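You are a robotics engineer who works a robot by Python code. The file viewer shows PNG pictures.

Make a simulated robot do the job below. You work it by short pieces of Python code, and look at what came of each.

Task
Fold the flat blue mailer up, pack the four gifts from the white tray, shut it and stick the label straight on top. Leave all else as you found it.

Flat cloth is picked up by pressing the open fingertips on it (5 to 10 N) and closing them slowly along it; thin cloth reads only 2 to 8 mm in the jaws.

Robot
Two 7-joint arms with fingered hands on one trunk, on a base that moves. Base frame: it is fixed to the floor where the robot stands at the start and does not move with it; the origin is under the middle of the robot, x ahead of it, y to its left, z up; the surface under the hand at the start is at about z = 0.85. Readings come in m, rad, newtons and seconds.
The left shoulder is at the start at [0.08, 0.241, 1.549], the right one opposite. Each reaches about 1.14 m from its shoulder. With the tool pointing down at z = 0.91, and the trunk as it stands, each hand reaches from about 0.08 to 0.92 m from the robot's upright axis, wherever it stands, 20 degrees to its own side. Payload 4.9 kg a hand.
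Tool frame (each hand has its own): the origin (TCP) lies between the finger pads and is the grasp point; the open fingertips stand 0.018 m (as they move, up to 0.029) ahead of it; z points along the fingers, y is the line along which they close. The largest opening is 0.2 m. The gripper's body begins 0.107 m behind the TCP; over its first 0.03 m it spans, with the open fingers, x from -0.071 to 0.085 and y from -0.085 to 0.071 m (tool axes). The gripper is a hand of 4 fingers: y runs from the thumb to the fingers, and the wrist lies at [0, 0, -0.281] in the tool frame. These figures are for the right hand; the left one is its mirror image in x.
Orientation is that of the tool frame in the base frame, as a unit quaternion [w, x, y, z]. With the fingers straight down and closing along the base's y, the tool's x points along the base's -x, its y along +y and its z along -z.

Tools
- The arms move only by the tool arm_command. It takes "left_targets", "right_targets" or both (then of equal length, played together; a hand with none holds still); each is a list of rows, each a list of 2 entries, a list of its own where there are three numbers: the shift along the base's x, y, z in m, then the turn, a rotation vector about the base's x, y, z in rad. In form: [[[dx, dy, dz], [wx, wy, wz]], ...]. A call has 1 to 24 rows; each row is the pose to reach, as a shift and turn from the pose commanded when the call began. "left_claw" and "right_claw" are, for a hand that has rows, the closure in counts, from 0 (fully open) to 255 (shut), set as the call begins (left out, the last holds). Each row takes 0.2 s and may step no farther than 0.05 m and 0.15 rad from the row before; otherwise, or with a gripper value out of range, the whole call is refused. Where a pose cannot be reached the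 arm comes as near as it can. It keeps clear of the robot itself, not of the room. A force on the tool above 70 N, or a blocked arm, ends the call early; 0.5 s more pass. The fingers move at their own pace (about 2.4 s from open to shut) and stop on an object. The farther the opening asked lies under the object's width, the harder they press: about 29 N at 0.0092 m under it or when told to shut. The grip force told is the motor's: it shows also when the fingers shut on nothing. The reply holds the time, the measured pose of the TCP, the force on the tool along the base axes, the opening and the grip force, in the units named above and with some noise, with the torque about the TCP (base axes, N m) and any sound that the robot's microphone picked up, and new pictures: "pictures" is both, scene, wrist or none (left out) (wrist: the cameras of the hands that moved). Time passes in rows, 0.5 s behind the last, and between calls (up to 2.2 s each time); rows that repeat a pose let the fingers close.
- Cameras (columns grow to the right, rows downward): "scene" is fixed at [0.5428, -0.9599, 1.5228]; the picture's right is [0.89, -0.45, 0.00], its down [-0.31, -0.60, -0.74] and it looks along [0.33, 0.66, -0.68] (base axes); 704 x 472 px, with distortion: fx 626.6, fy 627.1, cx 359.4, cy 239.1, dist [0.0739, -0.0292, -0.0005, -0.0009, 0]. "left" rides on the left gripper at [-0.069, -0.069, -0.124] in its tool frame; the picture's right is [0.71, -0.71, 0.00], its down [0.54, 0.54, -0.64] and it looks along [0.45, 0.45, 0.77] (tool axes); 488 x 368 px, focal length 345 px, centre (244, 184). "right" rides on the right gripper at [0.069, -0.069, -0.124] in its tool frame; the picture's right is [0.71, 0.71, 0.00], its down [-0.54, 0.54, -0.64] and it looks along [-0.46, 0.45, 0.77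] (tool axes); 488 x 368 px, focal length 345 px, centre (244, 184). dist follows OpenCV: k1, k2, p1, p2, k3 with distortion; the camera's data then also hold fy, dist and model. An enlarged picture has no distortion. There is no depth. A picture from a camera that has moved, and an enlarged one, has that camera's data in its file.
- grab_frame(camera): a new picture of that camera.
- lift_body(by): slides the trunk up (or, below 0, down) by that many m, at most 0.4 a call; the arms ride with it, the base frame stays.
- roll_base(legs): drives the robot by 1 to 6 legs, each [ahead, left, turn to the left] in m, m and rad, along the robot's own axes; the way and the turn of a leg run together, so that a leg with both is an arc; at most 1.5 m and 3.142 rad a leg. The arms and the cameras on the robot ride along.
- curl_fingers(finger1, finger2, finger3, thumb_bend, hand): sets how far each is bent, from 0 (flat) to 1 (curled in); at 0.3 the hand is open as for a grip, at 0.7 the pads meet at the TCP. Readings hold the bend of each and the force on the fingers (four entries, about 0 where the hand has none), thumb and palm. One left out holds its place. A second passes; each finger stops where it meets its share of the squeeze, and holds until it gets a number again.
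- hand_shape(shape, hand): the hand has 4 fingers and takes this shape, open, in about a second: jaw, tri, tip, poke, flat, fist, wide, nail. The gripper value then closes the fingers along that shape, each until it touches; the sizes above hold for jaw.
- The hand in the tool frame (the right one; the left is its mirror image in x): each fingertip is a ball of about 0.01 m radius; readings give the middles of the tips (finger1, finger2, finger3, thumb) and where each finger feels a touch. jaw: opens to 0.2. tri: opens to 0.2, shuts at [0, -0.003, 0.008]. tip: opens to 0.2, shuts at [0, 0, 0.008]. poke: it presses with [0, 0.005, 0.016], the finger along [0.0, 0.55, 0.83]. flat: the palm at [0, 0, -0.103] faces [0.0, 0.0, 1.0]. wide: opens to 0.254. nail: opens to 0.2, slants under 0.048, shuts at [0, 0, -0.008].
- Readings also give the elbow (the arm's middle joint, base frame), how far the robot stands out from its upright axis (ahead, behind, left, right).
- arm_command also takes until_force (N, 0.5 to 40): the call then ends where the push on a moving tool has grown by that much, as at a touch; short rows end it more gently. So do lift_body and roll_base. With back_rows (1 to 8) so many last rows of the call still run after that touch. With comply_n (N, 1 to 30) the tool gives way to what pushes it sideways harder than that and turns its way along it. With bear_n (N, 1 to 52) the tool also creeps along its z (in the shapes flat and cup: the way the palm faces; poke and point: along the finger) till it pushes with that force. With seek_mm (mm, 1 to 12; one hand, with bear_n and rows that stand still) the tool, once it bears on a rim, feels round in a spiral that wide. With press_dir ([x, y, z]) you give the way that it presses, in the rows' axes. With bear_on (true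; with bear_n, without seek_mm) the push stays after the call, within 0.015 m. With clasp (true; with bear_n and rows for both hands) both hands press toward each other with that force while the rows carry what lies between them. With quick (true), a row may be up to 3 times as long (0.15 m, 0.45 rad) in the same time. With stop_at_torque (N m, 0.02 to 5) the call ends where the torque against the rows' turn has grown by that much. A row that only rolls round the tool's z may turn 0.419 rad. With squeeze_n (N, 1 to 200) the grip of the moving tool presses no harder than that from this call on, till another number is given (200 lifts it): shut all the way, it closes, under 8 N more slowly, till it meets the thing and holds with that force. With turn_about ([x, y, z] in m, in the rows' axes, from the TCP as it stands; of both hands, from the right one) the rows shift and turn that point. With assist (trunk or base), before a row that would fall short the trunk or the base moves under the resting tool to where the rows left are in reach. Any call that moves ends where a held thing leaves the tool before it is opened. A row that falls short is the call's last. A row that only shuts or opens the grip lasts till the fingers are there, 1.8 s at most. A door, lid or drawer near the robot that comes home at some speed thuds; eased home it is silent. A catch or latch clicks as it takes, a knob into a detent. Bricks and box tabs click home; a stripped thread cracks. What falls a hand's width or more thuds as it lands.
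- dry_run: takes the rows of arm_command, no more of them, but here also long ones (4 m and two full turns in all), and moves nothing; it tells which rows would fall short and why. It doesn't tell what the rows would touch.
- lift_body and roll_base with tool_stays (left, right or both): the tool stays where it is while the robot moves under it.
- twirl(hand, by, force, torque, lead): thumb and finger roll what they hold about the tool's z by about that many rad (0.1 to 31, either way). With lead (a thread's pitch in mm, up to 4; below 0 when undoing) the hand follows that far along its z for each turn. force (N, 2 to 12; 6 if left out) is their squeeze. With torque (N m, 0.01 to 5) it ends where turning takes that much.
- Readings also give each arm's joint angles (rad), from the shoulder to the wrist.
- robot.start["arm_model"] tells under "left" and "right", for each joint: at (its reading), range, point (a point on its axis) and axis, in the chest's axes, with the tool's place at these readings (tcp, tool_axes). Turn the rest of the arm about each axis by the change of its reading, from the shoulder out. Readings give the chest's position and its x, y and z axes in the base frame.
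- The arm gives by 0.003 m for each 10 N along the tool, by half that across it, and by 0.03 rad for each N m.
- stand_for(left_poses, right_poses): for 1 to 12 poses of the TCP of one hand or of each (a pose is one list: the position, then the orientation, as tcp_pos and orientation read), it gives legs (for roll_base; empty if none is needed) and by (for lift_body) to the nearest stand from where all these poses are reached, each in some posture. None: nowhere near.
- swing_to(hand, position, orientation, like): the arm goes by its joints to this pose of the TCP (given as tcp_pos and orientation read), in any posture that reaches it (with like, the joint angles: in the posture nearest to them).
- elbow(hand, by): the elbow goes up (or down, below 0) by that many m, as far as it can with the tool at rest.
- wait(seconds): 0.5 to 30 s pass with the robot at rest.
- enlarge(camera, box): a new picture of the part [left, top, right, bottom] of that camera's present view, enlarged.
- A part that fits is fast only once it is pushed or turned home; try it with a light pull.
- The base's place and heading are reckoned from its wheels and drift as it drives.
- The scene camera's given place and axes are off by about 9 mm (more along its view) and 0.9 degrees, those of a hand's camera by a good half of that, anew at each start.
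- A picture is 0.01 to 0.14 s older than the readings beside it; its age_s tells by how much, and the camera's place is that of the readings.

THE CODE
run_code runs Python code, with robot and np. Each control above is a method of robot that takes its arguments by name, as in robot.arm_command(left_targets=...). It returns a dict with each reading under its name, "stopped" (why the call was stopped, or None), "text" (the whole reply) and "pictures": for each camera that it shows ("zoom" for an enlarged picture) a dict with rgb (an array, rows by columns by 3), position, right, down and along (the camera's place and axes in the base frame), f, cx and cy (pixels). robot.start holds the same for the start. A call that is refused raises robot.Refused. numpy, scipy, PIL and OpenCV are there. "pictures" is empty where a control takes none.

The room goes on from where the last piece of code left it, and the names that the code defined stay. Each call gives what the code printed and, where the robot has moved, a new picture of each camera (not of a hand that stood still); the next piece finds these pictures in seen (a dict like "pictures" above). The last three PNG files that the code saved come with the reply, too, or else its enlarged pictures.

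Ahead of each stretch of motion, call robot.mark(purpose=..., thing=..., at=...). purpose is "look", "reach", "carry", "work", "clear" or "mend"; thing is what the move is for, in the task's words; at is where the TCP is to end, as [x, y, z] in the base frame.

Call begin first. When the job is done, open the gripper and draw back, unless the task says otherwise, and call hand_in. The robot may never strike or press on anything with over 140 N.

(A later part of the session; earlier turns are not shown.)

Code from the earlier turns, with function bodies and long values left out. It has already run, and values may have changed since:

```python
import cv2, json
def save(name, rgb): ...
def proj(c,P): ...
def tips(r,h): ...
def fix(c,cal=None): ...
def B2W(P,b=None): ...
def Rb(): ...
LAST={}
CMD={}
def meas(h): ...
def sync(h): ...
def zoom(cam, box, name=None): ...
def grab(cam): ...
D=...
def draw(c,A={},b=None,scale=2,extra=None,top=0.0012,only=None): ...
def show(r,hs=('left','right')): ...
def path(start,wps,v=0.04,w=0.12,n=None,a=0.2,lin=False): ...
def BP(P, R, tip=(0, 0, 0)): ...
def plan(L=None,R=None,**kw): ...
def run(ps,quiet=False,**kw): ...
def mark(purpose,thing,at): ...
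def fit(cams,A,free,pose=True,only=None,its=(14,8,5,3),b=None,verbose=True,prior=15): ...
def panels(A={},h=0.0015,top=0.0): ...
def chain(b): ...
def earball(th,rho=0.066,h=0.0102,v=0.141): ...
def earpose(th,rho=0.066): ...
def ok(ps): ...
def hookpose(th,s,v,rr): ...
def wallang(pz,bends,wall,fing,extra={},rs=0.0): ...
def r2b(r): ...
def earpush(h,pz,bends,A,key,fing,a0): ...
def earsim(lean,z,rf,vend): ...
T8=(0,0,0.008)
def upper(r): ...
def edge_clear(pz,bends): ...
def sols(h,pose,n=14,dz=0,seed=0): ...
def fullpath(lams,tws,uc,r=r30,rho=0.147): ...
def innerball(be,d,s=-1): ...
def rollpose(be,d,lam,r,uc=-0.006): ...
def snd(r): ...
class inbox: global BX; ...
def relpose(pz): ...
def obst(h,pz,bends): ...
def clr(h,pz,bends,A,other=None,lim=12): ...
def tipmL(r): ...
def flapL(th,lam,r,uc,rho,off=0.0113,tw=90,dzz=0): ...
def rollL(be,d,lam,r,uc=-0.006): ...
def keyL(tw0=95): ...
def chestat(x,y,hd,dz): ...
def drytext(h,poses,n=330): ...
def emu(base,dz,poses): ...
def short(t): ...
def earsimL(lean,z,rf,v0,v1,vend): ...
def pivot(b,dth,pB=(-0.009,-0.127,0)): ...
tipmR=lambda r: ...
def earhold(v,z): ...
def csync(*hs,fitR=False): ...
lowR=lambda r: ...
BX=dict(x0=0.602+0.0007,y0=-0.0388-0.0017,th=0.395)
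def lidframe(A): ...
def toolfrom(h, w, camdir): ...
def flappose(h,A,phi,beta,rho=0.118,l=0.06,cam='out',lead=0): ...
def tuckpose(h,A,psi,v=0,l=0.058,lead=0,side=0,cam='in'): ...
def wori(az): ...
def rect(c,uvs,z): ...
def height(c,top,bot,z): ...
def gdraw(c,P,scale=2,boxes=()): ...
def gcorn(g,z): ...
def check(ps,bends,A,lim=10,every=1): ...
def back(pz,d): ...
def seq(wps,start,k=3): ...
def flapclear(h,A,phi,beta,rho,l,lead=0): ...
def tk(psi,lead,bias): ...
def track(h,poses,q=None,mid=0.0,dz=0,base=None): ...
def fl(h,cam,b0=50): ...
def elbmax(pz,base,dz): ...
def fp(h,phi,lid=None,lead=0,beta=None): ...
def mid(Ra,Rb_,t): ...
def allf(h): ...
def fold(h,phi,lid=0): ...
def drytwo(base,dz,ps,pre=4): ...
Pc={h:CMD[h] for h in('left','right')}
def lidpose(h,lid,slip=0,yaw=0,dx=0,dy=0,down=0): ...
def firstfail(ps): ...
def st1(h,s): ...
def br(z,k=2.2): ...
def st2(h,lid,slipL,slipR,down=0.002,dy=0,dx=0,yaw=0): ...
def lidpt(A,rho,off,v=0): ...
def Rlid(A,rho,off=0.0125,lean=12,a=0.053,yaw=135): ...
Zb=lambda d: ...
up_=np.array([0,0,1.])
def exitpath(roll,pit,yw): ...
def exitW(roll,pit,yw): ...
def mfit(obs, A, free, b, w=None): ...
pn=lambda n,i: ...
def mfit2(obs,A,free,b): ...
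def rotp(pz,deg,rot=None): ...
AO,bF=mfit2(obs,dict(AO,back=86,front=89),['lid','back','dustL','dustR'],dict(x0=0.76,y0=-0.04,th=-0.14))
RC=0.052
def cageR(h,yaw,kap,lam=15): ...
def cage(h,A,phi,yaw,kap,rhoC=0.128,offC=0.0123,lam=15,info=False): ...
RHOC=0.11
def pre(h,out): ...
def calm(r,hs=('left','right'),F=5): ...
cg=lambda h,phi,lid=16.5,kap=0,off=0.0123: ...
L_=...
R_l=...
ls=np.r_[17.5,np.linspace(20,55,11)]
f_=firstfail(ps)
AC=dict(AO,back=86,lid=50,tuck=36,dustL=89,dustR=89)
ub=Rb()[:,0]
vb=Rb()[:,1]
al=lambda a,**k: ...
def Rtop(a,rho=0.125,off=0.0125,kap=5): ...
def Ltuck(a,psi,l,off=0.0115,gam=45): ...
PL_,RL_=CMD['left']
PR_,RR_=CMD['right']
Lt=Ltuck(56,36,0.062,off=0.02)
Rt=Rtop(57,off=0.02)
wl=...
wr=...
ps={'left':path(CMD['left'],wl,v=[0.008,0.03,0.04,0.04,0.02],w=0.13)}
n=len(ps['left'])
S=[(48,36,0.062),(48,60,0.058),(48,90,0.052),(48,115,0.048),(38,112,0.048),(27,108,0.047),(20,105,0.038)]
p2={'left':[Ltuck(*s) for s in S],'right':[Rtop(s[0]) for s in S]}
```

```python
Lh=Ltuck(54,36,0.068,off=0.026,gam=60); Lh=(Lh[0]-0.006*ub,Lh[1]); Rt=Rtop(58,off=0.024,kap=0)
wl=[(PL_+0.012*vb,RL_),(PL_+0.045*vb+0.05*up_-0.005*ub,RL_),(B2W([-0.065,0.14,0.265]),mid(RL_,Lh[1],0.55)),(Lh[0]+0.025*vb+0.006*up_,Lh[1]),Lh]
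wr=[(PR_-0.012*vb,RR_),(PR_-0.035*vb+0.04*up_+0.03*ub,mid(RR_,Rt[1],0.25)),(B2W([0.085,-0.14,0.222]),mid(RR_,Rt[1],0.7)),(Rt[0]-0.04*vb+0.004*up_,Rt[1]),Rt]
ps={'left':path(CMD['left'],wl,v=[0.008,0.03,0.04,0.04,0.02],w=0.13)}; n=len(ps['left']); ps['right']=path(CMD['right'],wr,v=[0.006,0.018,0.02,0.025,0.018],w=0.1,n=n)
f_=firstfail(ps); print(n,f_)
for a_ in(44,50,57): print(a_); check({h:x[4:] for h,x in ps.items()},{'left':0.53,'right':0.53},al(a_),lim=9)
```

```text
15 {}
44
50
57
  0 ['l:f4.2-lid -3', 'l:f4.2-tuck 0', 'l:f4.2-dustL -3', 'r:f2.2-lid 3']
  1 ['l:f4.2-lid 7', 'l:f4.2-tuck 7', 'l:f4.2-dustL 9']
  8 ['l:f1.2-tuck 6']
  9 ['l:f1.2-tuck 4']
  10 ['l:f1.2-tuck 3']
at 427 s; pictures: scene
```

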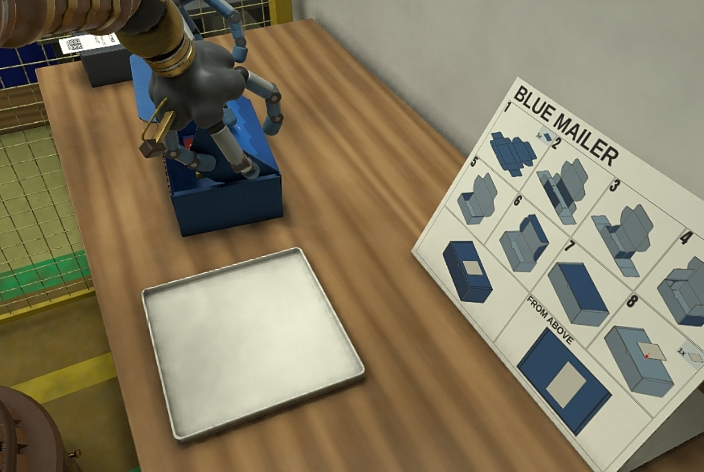

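```python
mark('reach','mailer (tuck flap and lid)',Ltuck(48,36,0.062,gam=60)[0])
r=run({h:x[:6] for h,x in ps.items()},pictures='scene'); snd(r); print(calm(r))
cS=r['pictures']['scene']; A_,b_=fit([cS],al(48),['lid'],prior=6,its=(6,4,3))
if calm(r) and 180-A_['back']-A_['lid']<56:
    r=run({h:x[6:] for h,x in ps.items()},pictures='both'); snd(r); print(calm(r))
    cS=r['pictures']['scene']; cR=r['pictures']['right']; cL=r['pictures']['left']; zS=zoom('scene',[110,20,320,250])
    A_,b_=fit([cR,cL,cS],dict(A_,back=86),['lid','tuck','back'],prior=5,its=(8,5,3))
    save('a.png',draw(cR,A_,b_)); save('b.png',draw(cL,A_,b_)); save('c.png',draw(zS,A_,b_,scale=1.5))
```

```text
t 429.1 stopped None | sound: []
  left tcpB [ 11.5 168.4 220.2] F_B [-0.  -1.2 -0.1] w 0.0828 bend [0.53, 0.53, 0.53, 0.54] ff [0.0, 0.0, 0.0, 0.1, 0.0, 0.1]
    tipsB [[60.9, 171.0, 232.3], [15.0, 215.2, 199.2], [-32.5, 161.1, 193.6], [14.3, 116.3, 226.3]] q [0.63, 0.37, -0.68, 1.79, 0.45, -1.62, 1.78] elb [0.3107, 0.3011, 1.1646]
  right tcpB [  55.6 -163.7  195.9] F_B [-0.5 -0.1  0. ] w 0.0845 bend [0.53, 0.53, 0.54, 0.53] ff [0.0, 0.1, 0.0, 0.1, 0.0, 0.0]
    tipsB [[7.4, -162.7, 173.8], [54.2, -111.9, 197.8], [106.6, -161.8, 202.8], [61.3, -211.9, 179.0]] q [0.66, 1.3, -1.86, 1.57, -2.02, 0.98, 2.62] elb [0.4007, -0.5227, 1.4374]
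    left off by [-0.8 -0.4 -1.3] mm 0.007 rad
    right off by [-1.  -1.7  0.3] mm 0.005 rad
sound: []
True
fit {'x0': 0.7463, 'y0': -0.0282, 'th': -0.1525} {'lid': 47.9} n 198 med 1.63 mm
t 431.4 stopped None | sound: []
  left tcpB [-103.4    0.6  243.7] F_B [-1.4  0.2  0.6] w 0.0828 bend [0.53, 0.53, 0.53, 0.54] ff [1.5, 0.1, 0.0, 0.0, 0.0, 0.1]
    tipsB [[-67.4, 37.3, 255.4], [-130.2, 36.2, 217.9], [-130.4, -36.0, 218.6], [-67.7, -36.2, 255.1]] q [0.37, 0.13, -0.86, 2.12, -0.14, -1.74, 2.78] elb [0.2191, 0.2195, 1.1244]
  right tcpB [ 93.6  -0.1 208.1] F_B [-0.  -1.   0.4] w 0.0845 bend [0.53, 0.53, 0.54, 0.53] ff [0.0, 0.1, 0.0, 0.1, 0.0, 0.1]
    tipsB [[41.1, -0.2, 200.3], [93.3, 51.1, 200.2], [144.5, -0.3, 200.3], [93.5, -52.7, 200.1]] q [0.03, 1.33, -1.73, 0.83, -1.65, 1.3, 2.43] elb [0.5044, -0.2744, 1.4564]
    left off by [ 0.4  0.6 -1. ] mm 0.007 rad
    right off by [-0.6 -0.1 -0.4] mm 0.001 rad
sound: []
False
fit {'x0': 0.7473, 'y0': -0.0281, 'th': -0.1583} {'lid': 42.4, 'tuck': 33.7, 'back': 86.5} n 327 med 1.46 mm
at 431 s; pictures: scene, right, left, a.png, b.png, c.png
```

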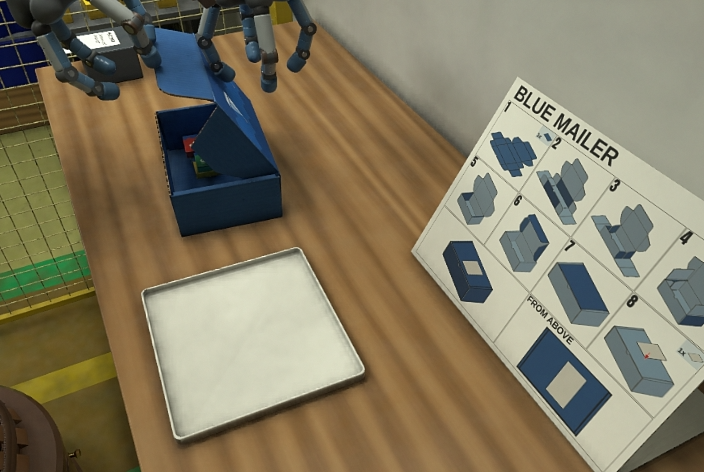

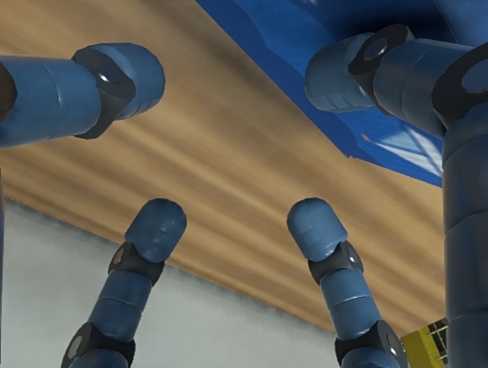

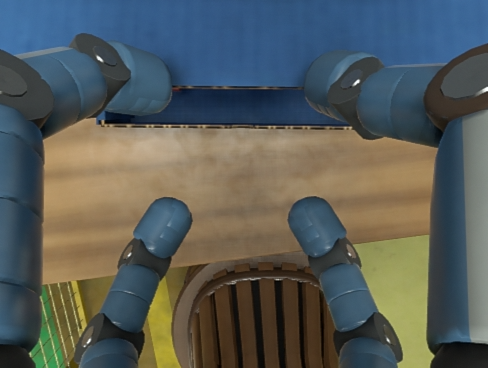

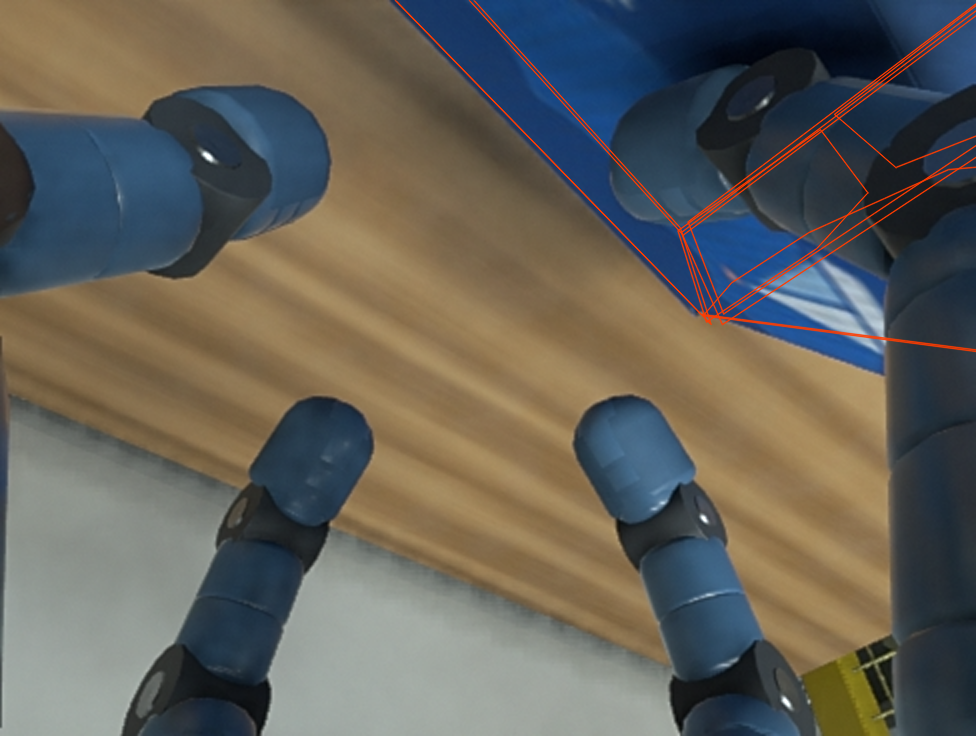

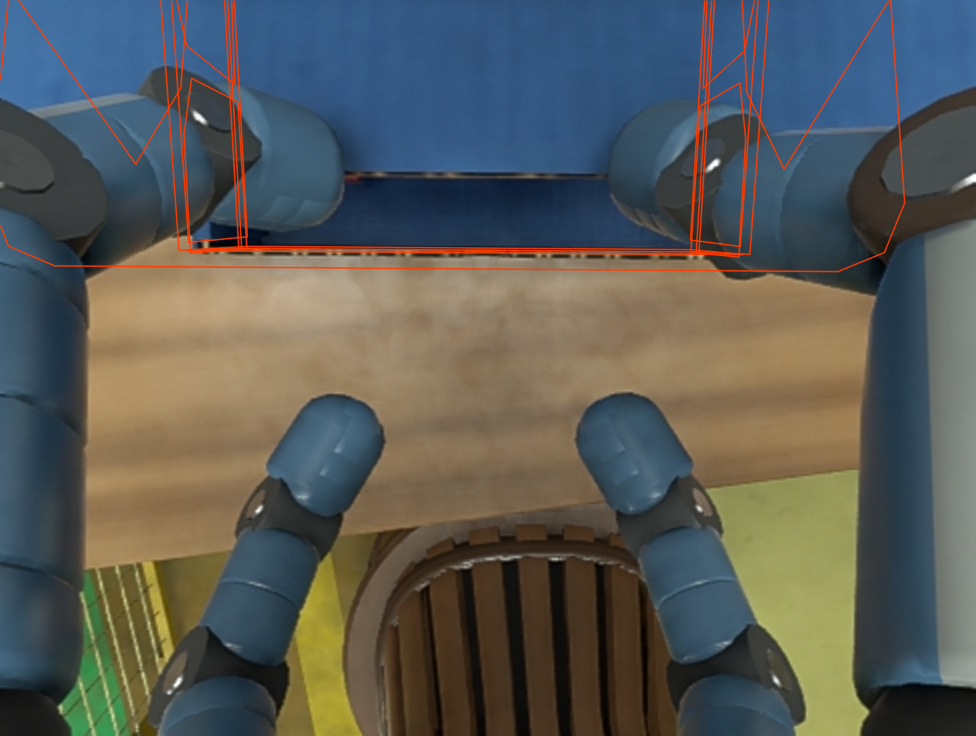

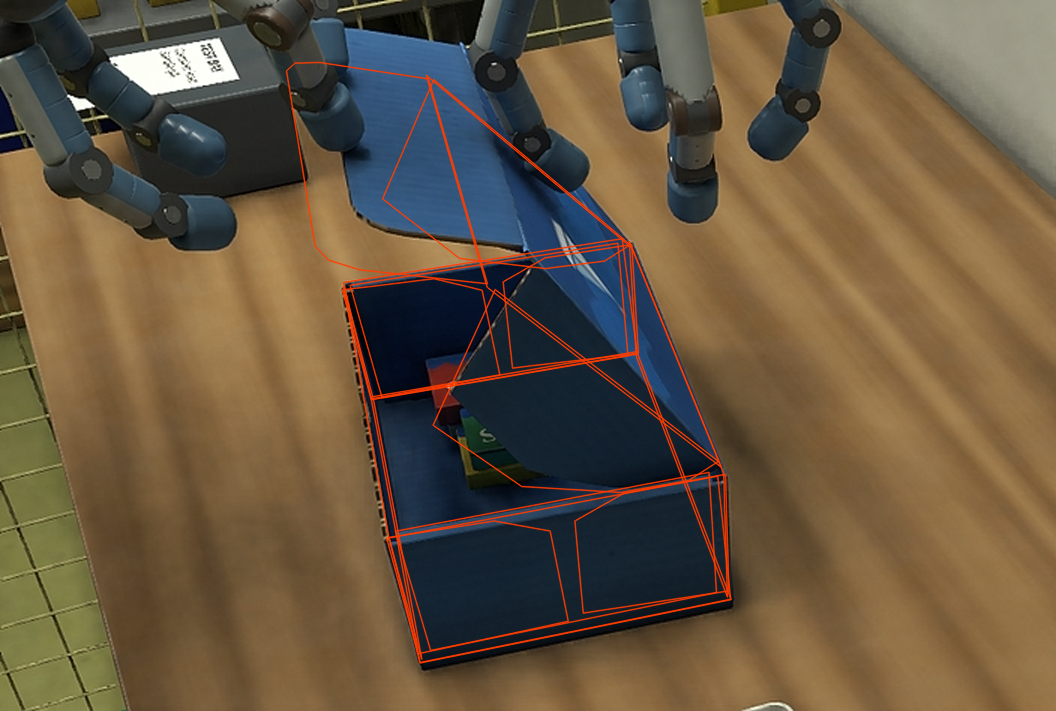

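```python
fR_,fL_,fS_=fix(cR),fix(cL),fix(zS)
obs=[(fS_,np.array([732,606])/1.5,pn('outR',1)),(fS_,np.array([423,668])/1.5,pn('outR',0)),(fS_,np.array([387,543])/1.5,pn('outR',3)),(fS_,np.array([344,284])/1.5,pn('outL',3)),
 (fS_,np.array([529,254])/1.5,pn('lid',3)),(fS_,np.array([464,45])/1.5,pn('lid',2)),(fS_,np.array([451,388])/1.5,pn('dustR',4)),(fS_,np.array([352,203])/1.5,pn('tuck',5)),
 (fL_,np.array([205,251])/2,pn('front',2)),(fR_,np.array([703,316])/2,pn('back',1+1))]
AC,b_=mfit2(obs,dict(AC,lid=34,tuck=36),['lid','back','tuck','dustR'],dict(BX))
z1=zoom('scene',[235,150,295,195]); z2_=zoom('scene',[185,75,265,135]); z3=zoom('right',[330,125,450,215])
save('a.png',cv2.resize(br(z1,2.6),None,fx=1.4,fy=1.4,interpolation=cv2.INTER_CUBIC)); save('b.png',cv2.resize(br(z2_,2.6),None,fx=1.4,fy=1.4,interpolation=cv2.INTER_CUBIC)); save('c.png',draw(z3,AC,b_))
print(r['left_touch'])
```

```text
{'x0': 0.7466, 'y0': -0.0352, 'th': -0.1558} {'lid': 31.8, 'back': 87.6, 'tuck': 39.0, 'dustR': 90.0} [ 0.6  0.3 -0.1  0.8  0.9  0.8 -0.1  0.6  0.4  0.4 -0.5  0.5 -0.7  0.3  1.1 -0.  -1.7  0.5 -0.6 -0.8 -0.4  0.3  0.6  0.2]
{'x0': 0.7467, 'y0': -0.0352, 'th': -0.1561} {'lid': 31.6, 'back': 87.7, 'tuck': 39.7, 'dustR': 90.1} [ 0.6  0.4 -0.1  0.8  0.9  0.8 -0.1  0.6  0.5  0.3 -0.4  0.4 -0.7  0.2  1.1  0.2 -1.7  0.4 -0.5 -0.9 -0.1  0.   0.1  0. ]
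{'x0': 0.7467, 'y0': -0.0352, 'th': -0.1562} {'lid': 31.5, 'back': 87.8, 'tuck': 39.9, 'dustR': 90.1} [ 0.6  0.4 -0.1  0.8  0.9  0.8 -0.1  0.6  0.5  0.3 -0.4  0.4 -0.7  0.2  1.1  0.2 -1.7  0.4 -0.5 -0.9 -0.   0.   0.  -0. ]
{'x0': 0.7467, 'y0': -0.0352, 'th': -0.1562} {'lid': 31.5, 'back': 87.8, 'tuck': 39.9, 'dustR': 90.1} [ 0.6  0.4 -0.1  0.8  0.9  0.8 -0.1  0.6  0.5  0.3 -0.4  0.4 -0.7  0.2  1.1  0.2 -1.7  0.4 -0.5 -0.9 -0.   0.   0.  -0. ]
[[-0.0513, 0.004, 0.0187], None, None, None]
at 431 s; pictures: a.png, b.png, c.png
```

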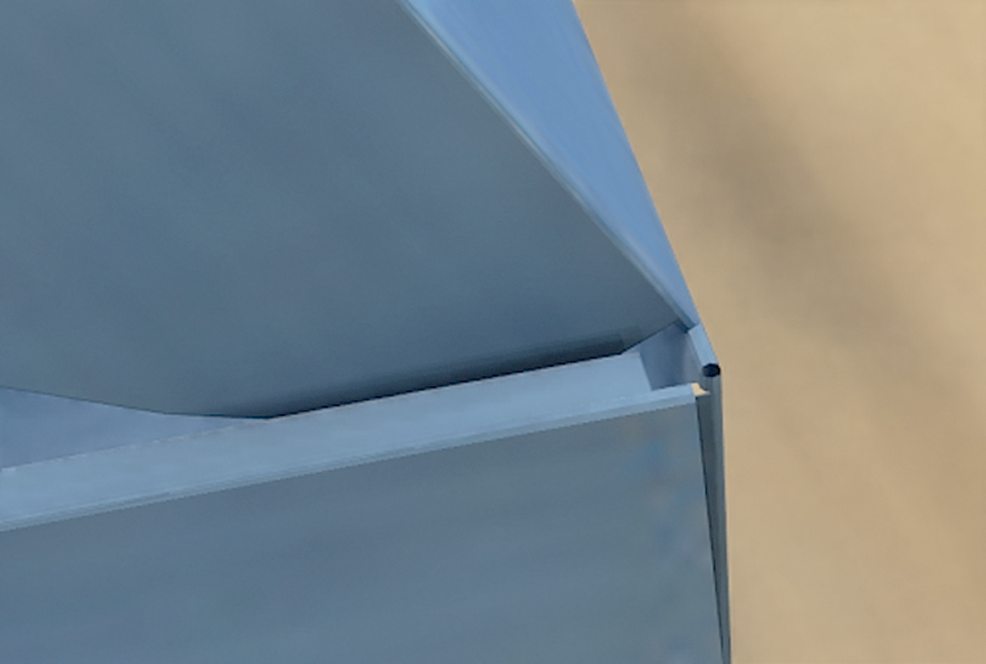

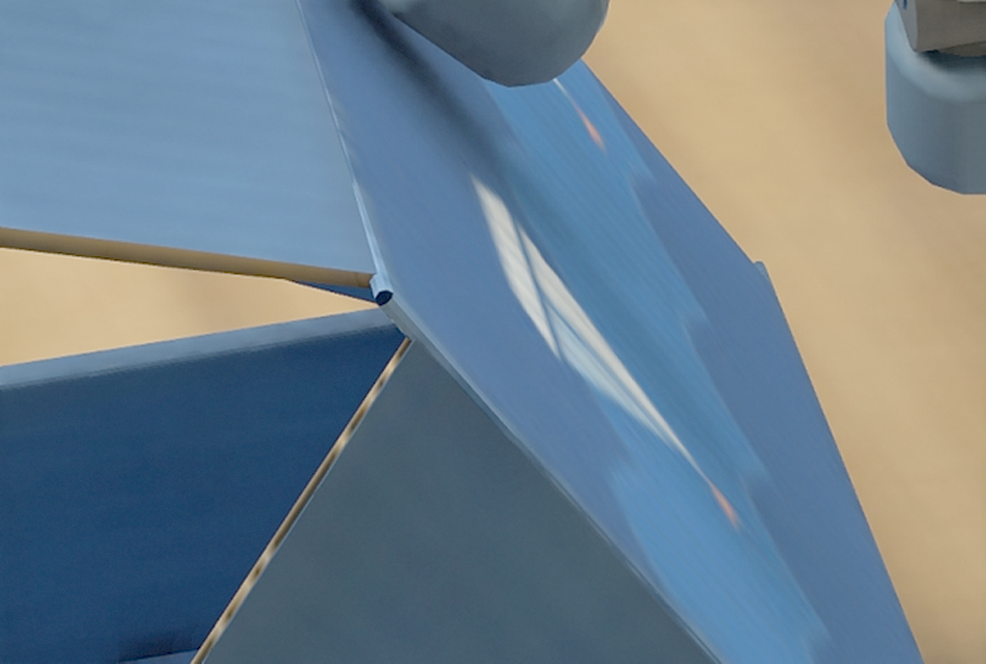

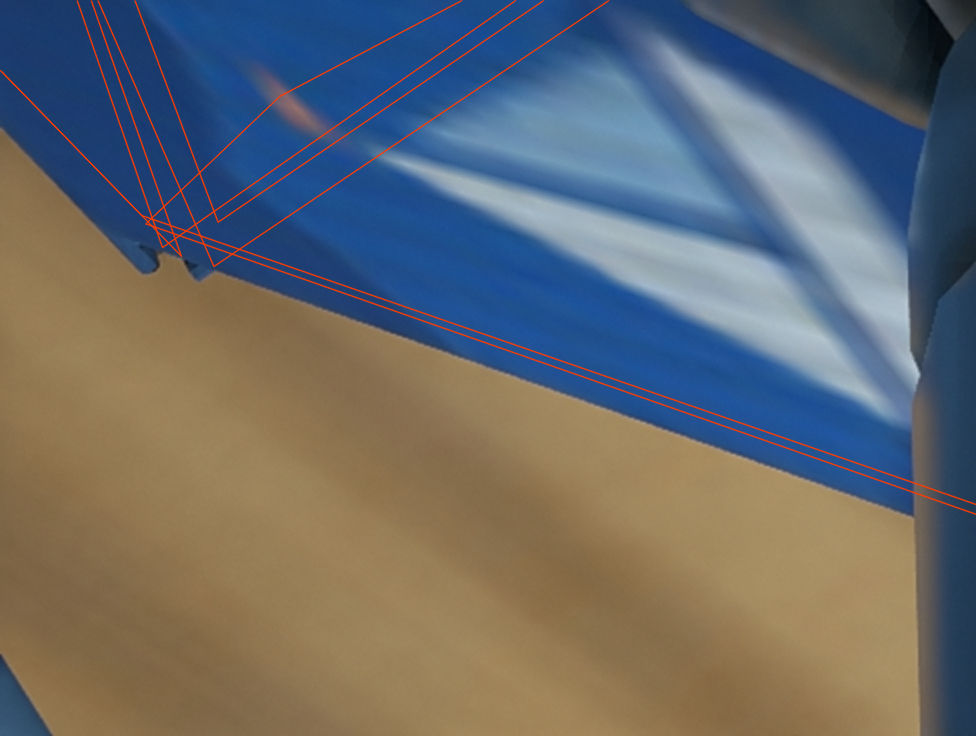

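```python
BX.update(x0=0.7467,y0=-0.0345,th=-0.156); AC.update(back=87.5,dustR=90,dustL=90,tuck=40); ub=Rb()[:,0]; vb=Rb()[:,1]
for ph_ in(90,55): print(ph_,(proj(fix(z2_),B2W(panels(dict(AC,dustL=ph_))['dustL'][2:5]))*1.4).round(0).tolist())
Rr=[Rtop(a_,rho,off,kap=0) for a_,rho,off in((60.7,0.127,0.016),(60,0.128,0.0125),(57.5,0.126,0.012),(54,0.123,0.012),(51,0.120,0.012),(48.5,0.118,0.012),(48,0.118,0.012))]
Lg=Ltuck(48,40,0.060,off=0.019,gam=55); PL_,RL_=CMD['left']
Ll=[(PL_+0.002*up_,RL_)]*3+path((PL_+0.002*up_,RL_),[Lg],n=4)
ps={'left':Ll,'right':Rr}; f_=firstfail(ps); print(f_)
if not f_:
    mark('work','mailer (lid)',Rr[-1][0])
    r=run(ps,pictures='both'); snd(r); print(r.get('left_touch'),r.get('right_touch'))
    cS=r['pictures']['scene']; cR=r['pictures']['right']; cL=r['pictures']['left']; zS=zoom('scene',[110,20,320,250])
    A_,b_=fit([cR,cL,cS],al(48),['lid','tuck','back'],prior=5,its=(8,5,3))
    save('b.png',draw(cL,A_,b_)); save('c.png',draw(zS,A_,b_,scale=1.5))
```

```text
90 [[438.0, 321.0], [142.0, 238.0], [-91.0, -19.0]]
55 [[452.0, 221.0], [172.0, 76.0], [-53.0, -181.0]]
{}
t 433.2 stopped None | sound: []
  left tcpB [-114.2    0.9  212.5] F_B [0.1 0.3 0.7] w 0.082 bend [0.53, 0.53, 0.53, 0.54] ff [0.0, 0.1, 0.1, 0.1, 0.1, 0.0]
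    tipsB [[-78.2, 36.6, 226.2], [-138.4, 36.3, 184.2], [-139.0, -35.9, 185.3], [-79.8, -36.0, 227.3]] q [0.4, -0.04, -0.84, 2.13, -0.25, -1.52, 2.68] elb [0.1485, 0.2044, 1.1191]
  right tcpB [ 67.4  -1.  185.1] F_B [ 1.1 -0.5  0.8] w 0.0844 bend [0.53, 0.53, 0.54, 0.53] ff [1.9, 0.1, 0.1, 0.0, 0.0, 0.1]
    tipsB [[14.8, -1.1, 177.6], [66.9, 50.2, 177.2], [118.2, -1.2, 177.0], [67.2, -53.6, 177.1]] q [0.08, 1.31, -1.76, 0.95, -1.68, 1.27, 2.51] elb [0.5027, -0.2933, 1.4459]
    left off by [-2.4  0.9 -0.2] mm 0.003 rad
    right off by [-0.6 -1.  -0.5] mm 0.006 rad
sound: []
None [[0.0781, 0.0012, -0.0033], None, None, None]
fit {'x0': 0.7409, 'y0': -0.0298, 'th': -0.1781} {'lid': 47.0, 'tuck': 37.1, 'back': 85.4} n 427 med 1.07 mm
at 433 s; pictures: scene, right, left, b.png, c.png
```

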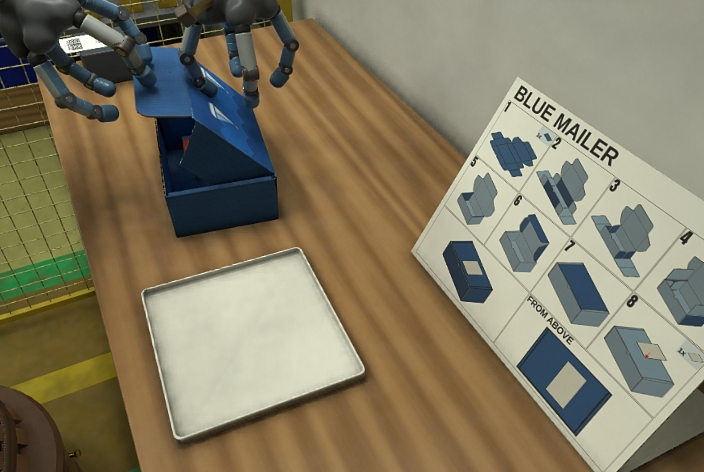

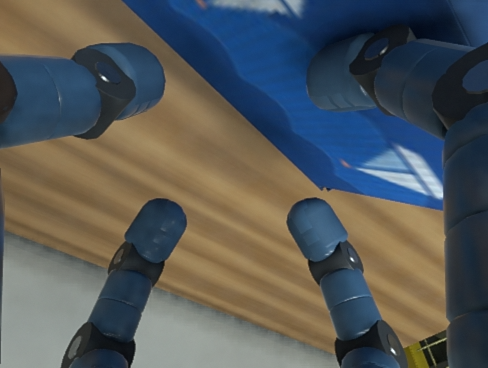

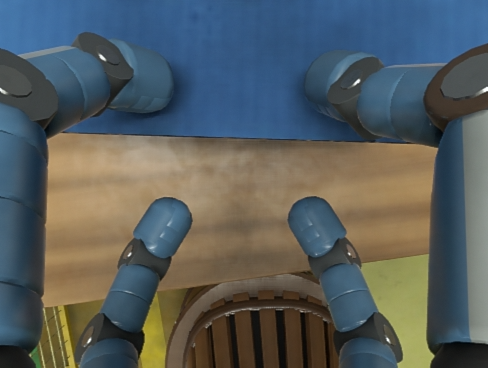

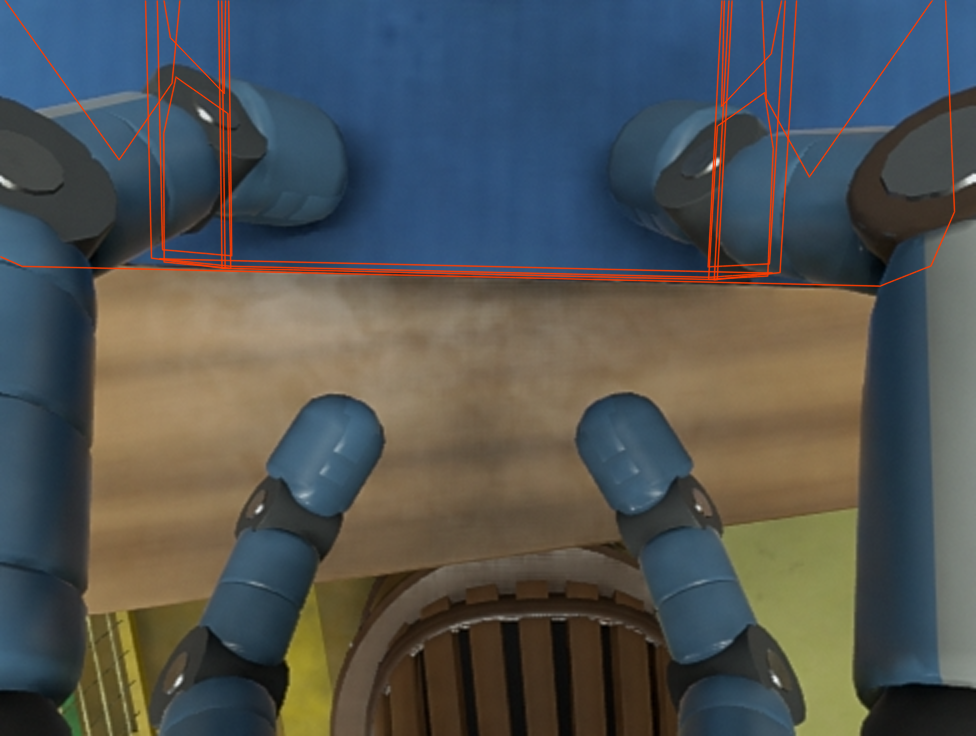

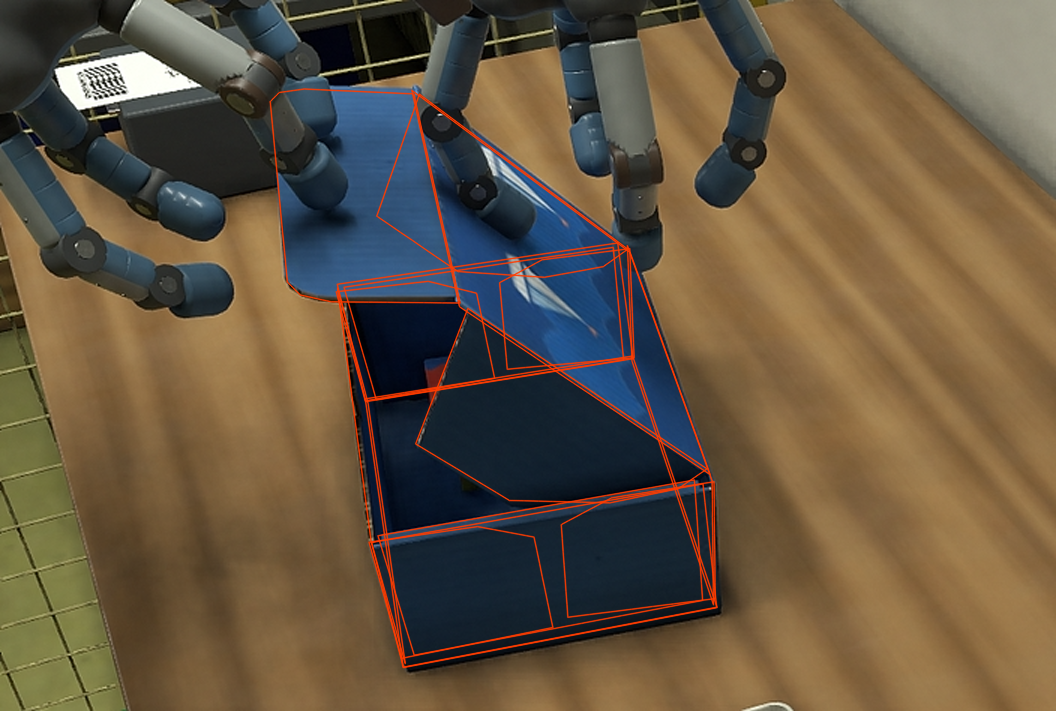

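```python
import inspect
print(BX, AC)
print(A_, b_)
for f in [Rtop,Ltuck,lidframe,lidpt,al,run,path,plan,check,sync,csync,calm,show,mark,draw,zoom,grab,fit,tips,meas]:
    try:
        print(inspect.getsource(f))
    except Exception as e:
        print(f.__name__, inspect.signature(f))
cs=grab('scene'); cl=grab('left'); cr=grab('right')
save(cs['rgb'],'s.png'); save(cl['rgb'],'l.png'); save(cr['rgb'],'r.png')
```

```text
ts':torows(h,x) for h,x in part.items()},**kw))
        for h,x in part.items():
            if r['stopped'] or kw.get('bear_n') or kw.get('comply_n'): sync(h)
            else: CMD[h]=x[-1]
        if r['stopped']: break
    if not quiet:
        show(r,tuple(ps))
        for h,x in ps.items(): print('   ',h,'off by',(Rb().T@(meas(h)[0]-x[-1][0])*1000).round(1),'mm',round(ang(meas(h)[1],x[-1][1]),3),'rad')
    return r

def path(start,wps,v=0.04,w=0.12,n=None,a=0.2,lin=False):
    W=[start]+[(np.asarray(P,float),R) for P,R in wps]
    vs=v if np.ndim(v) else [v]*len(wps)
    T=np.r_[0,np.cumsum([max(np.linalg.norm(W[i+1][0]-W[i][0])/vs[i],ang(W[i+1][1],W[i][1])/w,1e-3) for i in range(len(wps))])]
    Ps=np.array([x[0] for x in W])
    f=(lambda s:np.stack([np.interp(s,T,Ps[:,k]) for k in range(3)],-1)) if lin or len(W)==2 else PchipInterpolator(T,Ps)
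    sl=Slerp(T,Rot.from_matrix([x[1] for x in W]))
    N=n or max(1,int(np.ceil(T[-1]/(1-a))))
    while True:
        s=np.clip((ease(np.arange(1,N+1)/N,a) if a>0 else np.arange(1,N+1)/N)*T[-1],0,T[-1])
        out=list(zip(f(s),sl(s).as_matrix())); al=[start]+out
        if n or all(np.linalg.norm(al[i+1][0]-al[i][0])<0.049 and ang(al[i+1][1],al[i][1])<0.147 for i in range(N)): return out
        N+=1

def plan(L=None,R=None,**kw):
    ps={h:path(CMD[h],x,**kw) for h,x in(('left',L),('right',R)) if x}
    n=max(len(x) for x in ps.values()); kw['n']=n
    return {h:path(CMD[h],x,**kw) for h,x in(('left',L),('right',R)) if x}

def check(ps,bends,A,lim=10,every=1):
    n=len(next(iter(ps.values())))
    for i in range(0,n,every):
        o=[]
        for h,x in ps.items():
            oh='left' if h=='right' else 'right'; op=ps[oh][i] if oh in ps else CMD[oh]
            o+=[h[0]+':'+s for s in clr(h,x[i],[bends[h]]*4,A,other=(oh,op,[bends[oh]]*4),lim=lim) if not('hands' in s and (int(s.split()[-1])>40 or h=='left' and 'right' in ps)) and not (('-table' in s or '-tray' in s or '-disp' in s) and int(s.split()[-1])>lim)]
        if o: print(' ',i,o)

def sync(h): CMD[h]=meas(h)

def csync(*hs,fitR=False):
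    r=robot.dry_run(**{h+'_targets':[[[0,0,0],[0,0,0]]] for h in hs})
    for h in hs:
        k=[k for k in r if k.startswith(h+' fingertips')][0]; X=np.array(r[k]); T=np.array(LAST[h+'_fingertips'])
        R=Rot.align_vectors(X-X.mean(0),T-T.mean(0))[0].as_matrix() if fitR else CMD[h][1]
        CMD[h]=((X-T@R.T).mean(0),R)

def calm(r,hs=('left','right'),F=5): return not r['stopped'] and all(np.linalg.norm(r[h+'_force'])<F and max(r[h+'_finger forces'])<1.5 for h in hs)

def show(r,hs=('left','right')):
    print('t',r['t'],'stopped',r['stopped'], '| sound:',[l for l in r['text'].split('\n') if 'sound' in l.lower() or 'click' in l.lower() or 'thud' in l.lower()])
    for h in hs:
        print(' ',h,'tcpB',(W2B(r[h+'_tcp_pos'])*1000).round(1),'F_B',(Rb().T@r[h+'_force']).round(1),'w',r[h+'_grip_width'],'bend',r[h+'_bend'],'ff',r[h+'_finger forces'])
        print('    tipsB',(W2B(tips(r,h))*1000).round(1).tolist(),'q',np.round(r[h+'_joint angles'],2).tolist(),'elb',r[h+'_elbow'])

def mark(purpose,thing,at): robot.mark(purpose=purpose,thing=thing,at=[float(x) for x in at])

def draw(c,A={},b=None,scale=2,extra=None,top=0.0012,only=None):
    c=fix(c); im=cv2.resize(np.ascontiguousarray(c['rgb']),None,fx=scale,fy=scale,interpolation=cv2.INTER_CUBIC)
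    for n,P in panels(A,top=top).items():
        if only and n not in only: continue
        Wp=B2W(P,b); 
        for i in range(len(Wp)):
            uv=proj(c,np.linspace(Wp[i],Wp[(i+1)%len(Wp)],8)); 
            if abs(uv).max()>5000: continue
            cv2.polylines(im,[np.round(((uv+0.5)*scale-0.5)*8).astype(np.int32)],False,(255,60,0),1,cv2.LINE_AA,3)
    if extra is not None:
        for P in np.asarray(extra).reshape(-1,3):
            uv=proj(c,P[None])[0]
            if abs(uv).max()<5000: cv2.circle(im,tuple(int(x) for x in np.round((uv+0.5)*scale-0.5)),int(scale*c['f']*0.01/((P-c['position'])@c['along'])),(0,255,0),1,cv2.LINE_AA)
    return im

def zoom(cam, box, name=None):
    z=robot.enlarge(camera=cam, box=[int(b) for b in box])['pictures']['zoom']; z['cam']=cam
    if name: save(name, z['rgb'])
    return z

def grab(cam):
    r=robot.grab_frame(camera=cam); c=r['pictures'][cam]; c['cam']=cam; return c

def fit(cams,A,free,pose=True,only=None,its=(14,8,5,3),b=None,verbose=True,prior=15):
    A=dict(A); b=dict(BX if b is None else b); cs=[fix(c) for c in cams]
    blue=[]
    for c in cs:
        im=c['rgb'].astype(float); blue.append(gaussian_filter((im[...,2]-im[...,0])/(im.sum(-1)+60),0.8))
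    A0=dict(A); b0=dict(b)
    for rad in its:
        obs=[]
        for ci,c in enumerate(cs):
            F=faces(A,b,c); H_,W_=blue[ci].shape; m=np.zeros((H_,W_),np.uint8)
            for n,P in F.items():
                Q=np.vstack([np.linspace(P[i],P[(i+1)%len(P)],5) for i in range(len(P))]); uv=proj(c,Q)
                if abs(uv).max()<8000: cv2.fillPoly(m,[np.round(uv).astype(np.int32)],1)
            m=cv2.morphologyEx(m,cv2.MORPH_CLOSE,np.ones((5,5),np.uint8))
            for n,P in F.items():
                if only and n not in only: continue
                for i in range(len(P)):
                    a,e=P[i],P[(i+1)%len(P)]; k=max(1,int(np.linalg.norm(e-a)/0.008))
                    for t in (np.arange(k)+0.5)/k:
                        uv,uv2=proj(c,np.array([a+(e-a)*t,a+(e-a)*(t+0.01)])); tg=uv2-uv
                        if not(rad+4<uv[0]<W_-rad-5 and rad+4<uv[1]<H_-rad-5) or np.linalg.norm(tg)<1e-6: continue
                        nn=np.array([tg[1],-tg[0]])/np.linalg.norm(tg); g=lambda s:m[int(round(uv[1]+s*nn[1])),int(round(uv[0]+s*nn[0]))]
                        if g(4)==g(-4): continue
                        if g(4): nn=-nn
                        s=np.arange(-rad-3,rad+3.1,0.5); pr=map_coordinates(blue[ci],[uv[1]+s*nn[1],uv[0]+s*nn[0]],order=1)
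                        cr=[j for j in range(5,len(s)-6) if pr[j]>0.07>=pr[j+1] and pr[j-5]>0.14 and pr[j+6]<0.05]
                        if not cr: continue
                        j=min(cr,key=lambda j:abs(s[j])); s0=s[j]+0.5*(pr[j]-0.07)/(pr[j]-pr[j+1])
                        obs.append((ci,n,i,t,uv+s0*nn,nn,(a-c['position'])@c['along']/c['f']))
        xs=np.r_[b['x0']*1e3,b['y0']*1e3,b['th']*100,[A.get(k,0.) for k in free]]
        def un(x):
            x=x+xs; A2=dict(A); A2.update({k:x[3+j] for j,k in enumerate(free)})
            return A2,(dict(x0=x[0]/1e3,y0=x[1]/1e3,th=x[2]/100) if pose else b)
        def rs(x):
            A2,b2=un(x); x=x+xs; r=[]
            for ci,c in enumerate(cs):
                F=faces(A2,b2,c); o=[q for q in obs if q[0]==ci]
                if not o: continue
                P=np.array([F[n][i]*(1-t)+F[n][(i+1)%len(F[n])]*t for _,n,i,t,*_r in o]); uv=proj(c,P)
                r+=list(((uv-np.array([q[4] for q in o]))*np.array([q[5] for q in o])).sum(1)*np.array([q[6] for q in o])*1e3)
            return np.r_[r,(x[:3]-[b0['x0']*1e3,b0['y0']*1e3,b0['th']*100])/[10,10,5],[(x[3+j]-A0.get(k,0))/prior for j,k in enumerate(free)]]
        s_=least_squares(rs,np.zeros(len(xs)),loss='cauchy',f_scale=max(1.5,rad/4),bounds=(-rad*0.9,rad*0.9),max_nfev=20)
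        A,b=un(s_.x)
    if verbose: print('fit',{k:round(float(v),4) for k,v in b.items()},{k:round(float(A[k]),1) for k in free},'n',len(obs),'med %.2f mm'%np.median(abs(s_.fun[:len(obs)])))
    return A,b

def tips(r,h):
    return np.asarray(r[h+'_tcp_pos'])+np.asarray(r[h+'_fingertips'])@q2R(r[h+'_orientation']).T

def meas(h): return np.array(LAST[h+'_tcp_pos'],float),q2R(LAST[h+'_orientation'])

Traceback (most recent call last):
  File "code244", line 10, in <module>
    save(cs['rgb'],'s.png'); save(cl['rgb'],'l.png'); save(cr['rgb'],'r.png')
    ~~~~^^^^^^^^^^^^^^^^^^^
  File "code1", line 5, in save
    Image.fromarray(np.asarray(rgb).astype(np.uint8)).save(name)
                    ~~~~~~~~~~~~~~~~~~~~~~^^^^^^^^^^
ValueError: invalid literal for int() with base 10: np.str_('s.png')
at 433 s; pictures: none, as the robot has not moved
```

```python
print(BX, AC)
print(A_, b_)
save('s.png',cs['rgb']); save('l.png',cl['rgb']); save('r.png',cr['rgb'])
```

```text
{'x0': 0.7467, 'y0': -0.0345, 'th': -0.156} {'front': 89, 'back': 87.5, 'outR': 90, 'rollR': 180, 'outL': 90, 'rollL': 180, 'earfR': 90, 'earbR': 90, 'earfL': 90, 'earbL': 90, 'lid': np.float64(31.505490111747633), 'tuck': 40, 'dustL': 90, 'dustR': 90, 'tilt': 0, 'dz': 0, 'pitch': 0}
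{'front': 89, 'back': np.float64(85.41063125823628), 'outR': 90, 'rollR': 180, 'outL': 90, 'rollL': 180, 'earfR': 90, 'earbR': 90, 'earfL': 90, 'earbL': 90, 'lid': np.float64(46.96276484578651), 'tuck': np.float64(37.07331811489888), 'dustL': 90, 'dustR': 90, 'tilt': 0, 'dz': 0, 'pitch': 0} {'x0': np.float64(0.7409145329975854), 'y0': np.float64(-0.029794811435306733), 'th': np.float64(-0.17805268856114242)}
at 433 s; pictures: s.png, l.png, r.png
```

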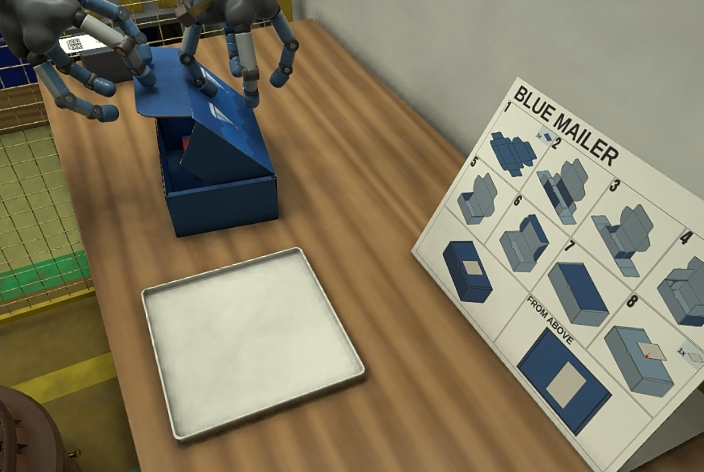

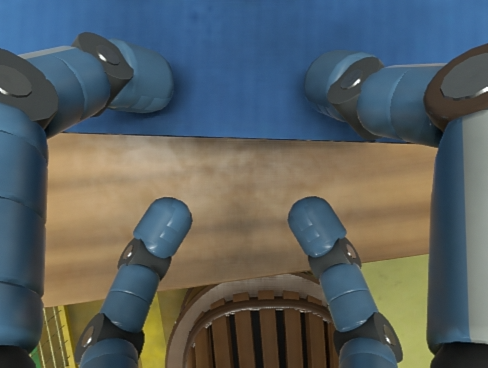

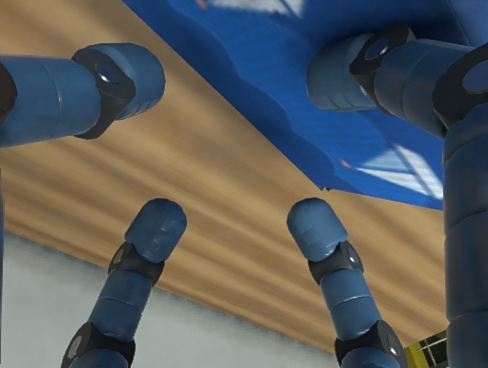

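```python
A2,b2=fit([cs,cl,cr],A_,['lid','tuck','back'],b=b_,its=(6,4,3))
z1=zoom('scene',[110,30,310,250])
A3,b3=fit([z1],A2,['lid','tuck','back'],b=b2,its=(10,6,4))
r=robot.dry_run(left_targets=[[[0,0,0],[0,0,0]]],right_targets=[[[0,0,0],[0,0,0]]])
ex=np.vstack([tips(LAST,'left'),tips(LAST,'right')])
save('a.png',draw(z1,A2,b2,scale=1.5,extra=ex))
save('b.png',draw(cl,A2,b2,scale=1.5,extra=ex))
save('c.png',draw(cr,A2,b2,scale=1.5,extra=ex))
print(D)
print(LAST['text'])
```

```text
fit {'x0': 0.741, 'y0': -0.0294, 'th': -0.1775} {'lid': 46.9, 'tuck': 37.1, 'back': 85.4} n 422 med 1.05 mm
fit {'x0': 0.7429, 'y0': -0.0334, 'th': -0.1905} {'lid': 44.9, 'tuck': 37.0, 'back': 87.2} n 162 med 0.71 mm
{'W2': 0.0825, 'L2': 0.131, 'H': 0.0805, 've': 0.127, 'E': 0.0785, 'Lid': 0.159, 'vl': 0.12, 'T': 0.075, 'Du': 0.072, 'Ho': 0.0815, 'Rs': 0.007, 'Hi': 0.0785, 't': 0.003}
t: 433.2
left_tcp_pos: [0.634, -0.0159, 1.063]
left_orientation: [0.268, -0.294, 0.907, -0.137]
left_force: [0.1, 0.3, 0.7]
left_moment: [-0.04, -0.02, 0.02]
left_grip_width: 0.082
left_gripper_force: 0.1
left_shape: wide
left_bend: [0.53, 0.53, 0.53, 0.54]
left_finger forces: [0.0, 0.1, 0.1, 0.1, 0.1, 0.0]
left_fingertips: [[-0.0517, -0.001, 0.0094], [0.0005, 0.0506, 0.0092], [0.0513, -0.0007, 0.0081], [0.0, -0.052, 0.0077]]
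left_joint angles: [0.401, -0.04, -0.836, 2.131, -0.251, -1.525, 2.684]
left_elbow: [0.1485, 0.2044, 1.1191]
right_tcp_pos: [0.8131, -0.046, 1.0356]
right_orientation: [-0.003, 0.078, 0.997, 0.0]
right_force: [1.0, -0.7, 0.8]
right_moment: [0.06, 0.1, 0.0]
right_grip_width: 0.0844
right_gripper_force: 0.1
right_shape: wide
right_bend: [0.53, 0.53, 0.54, 0.53]
right_finger forces: [1.9, 0.1, 0.1, 0.0, 0.0, 0.1]
right_fingertips: [[0.0525, -0.0001, 0.0078], [0.0004, 0.0512, 0.0079], [-0.0509, -0.0001, 0.0078], [0.0001, -0.0526, 0.008]]
right_touch: [[0.0781, 0.0012, -0.0033], -, -, -]
right_joint angles: [0.079, 1.311, -1.758, 0.946, -1.679, 1.271, 2.512]
right_elbow: [0.5027, -0.2933, 1.4459]
left joints allow a turn about the tool's z of: [5.585, -1.396]
right joints allow a turn about the tool's z of: [0.524, -5.411]
trunk travel left (down, up): [-0.586, 0.254]
robot x, y, heading: [0.0252, 0.0043, -0.122]
stands out: [0.888, 0.3, 0.344, 0.325]
chest position: [0.0286, 0.0012, 1.5687]
chest axes: [[0.9925, -0.1225, -0.0041], [0.1225, 0.9925, -0.0001], [0.0041, -0.0004, 1.0]]
at 433 s; pictures: scene, a.png, b.png, c.png
```

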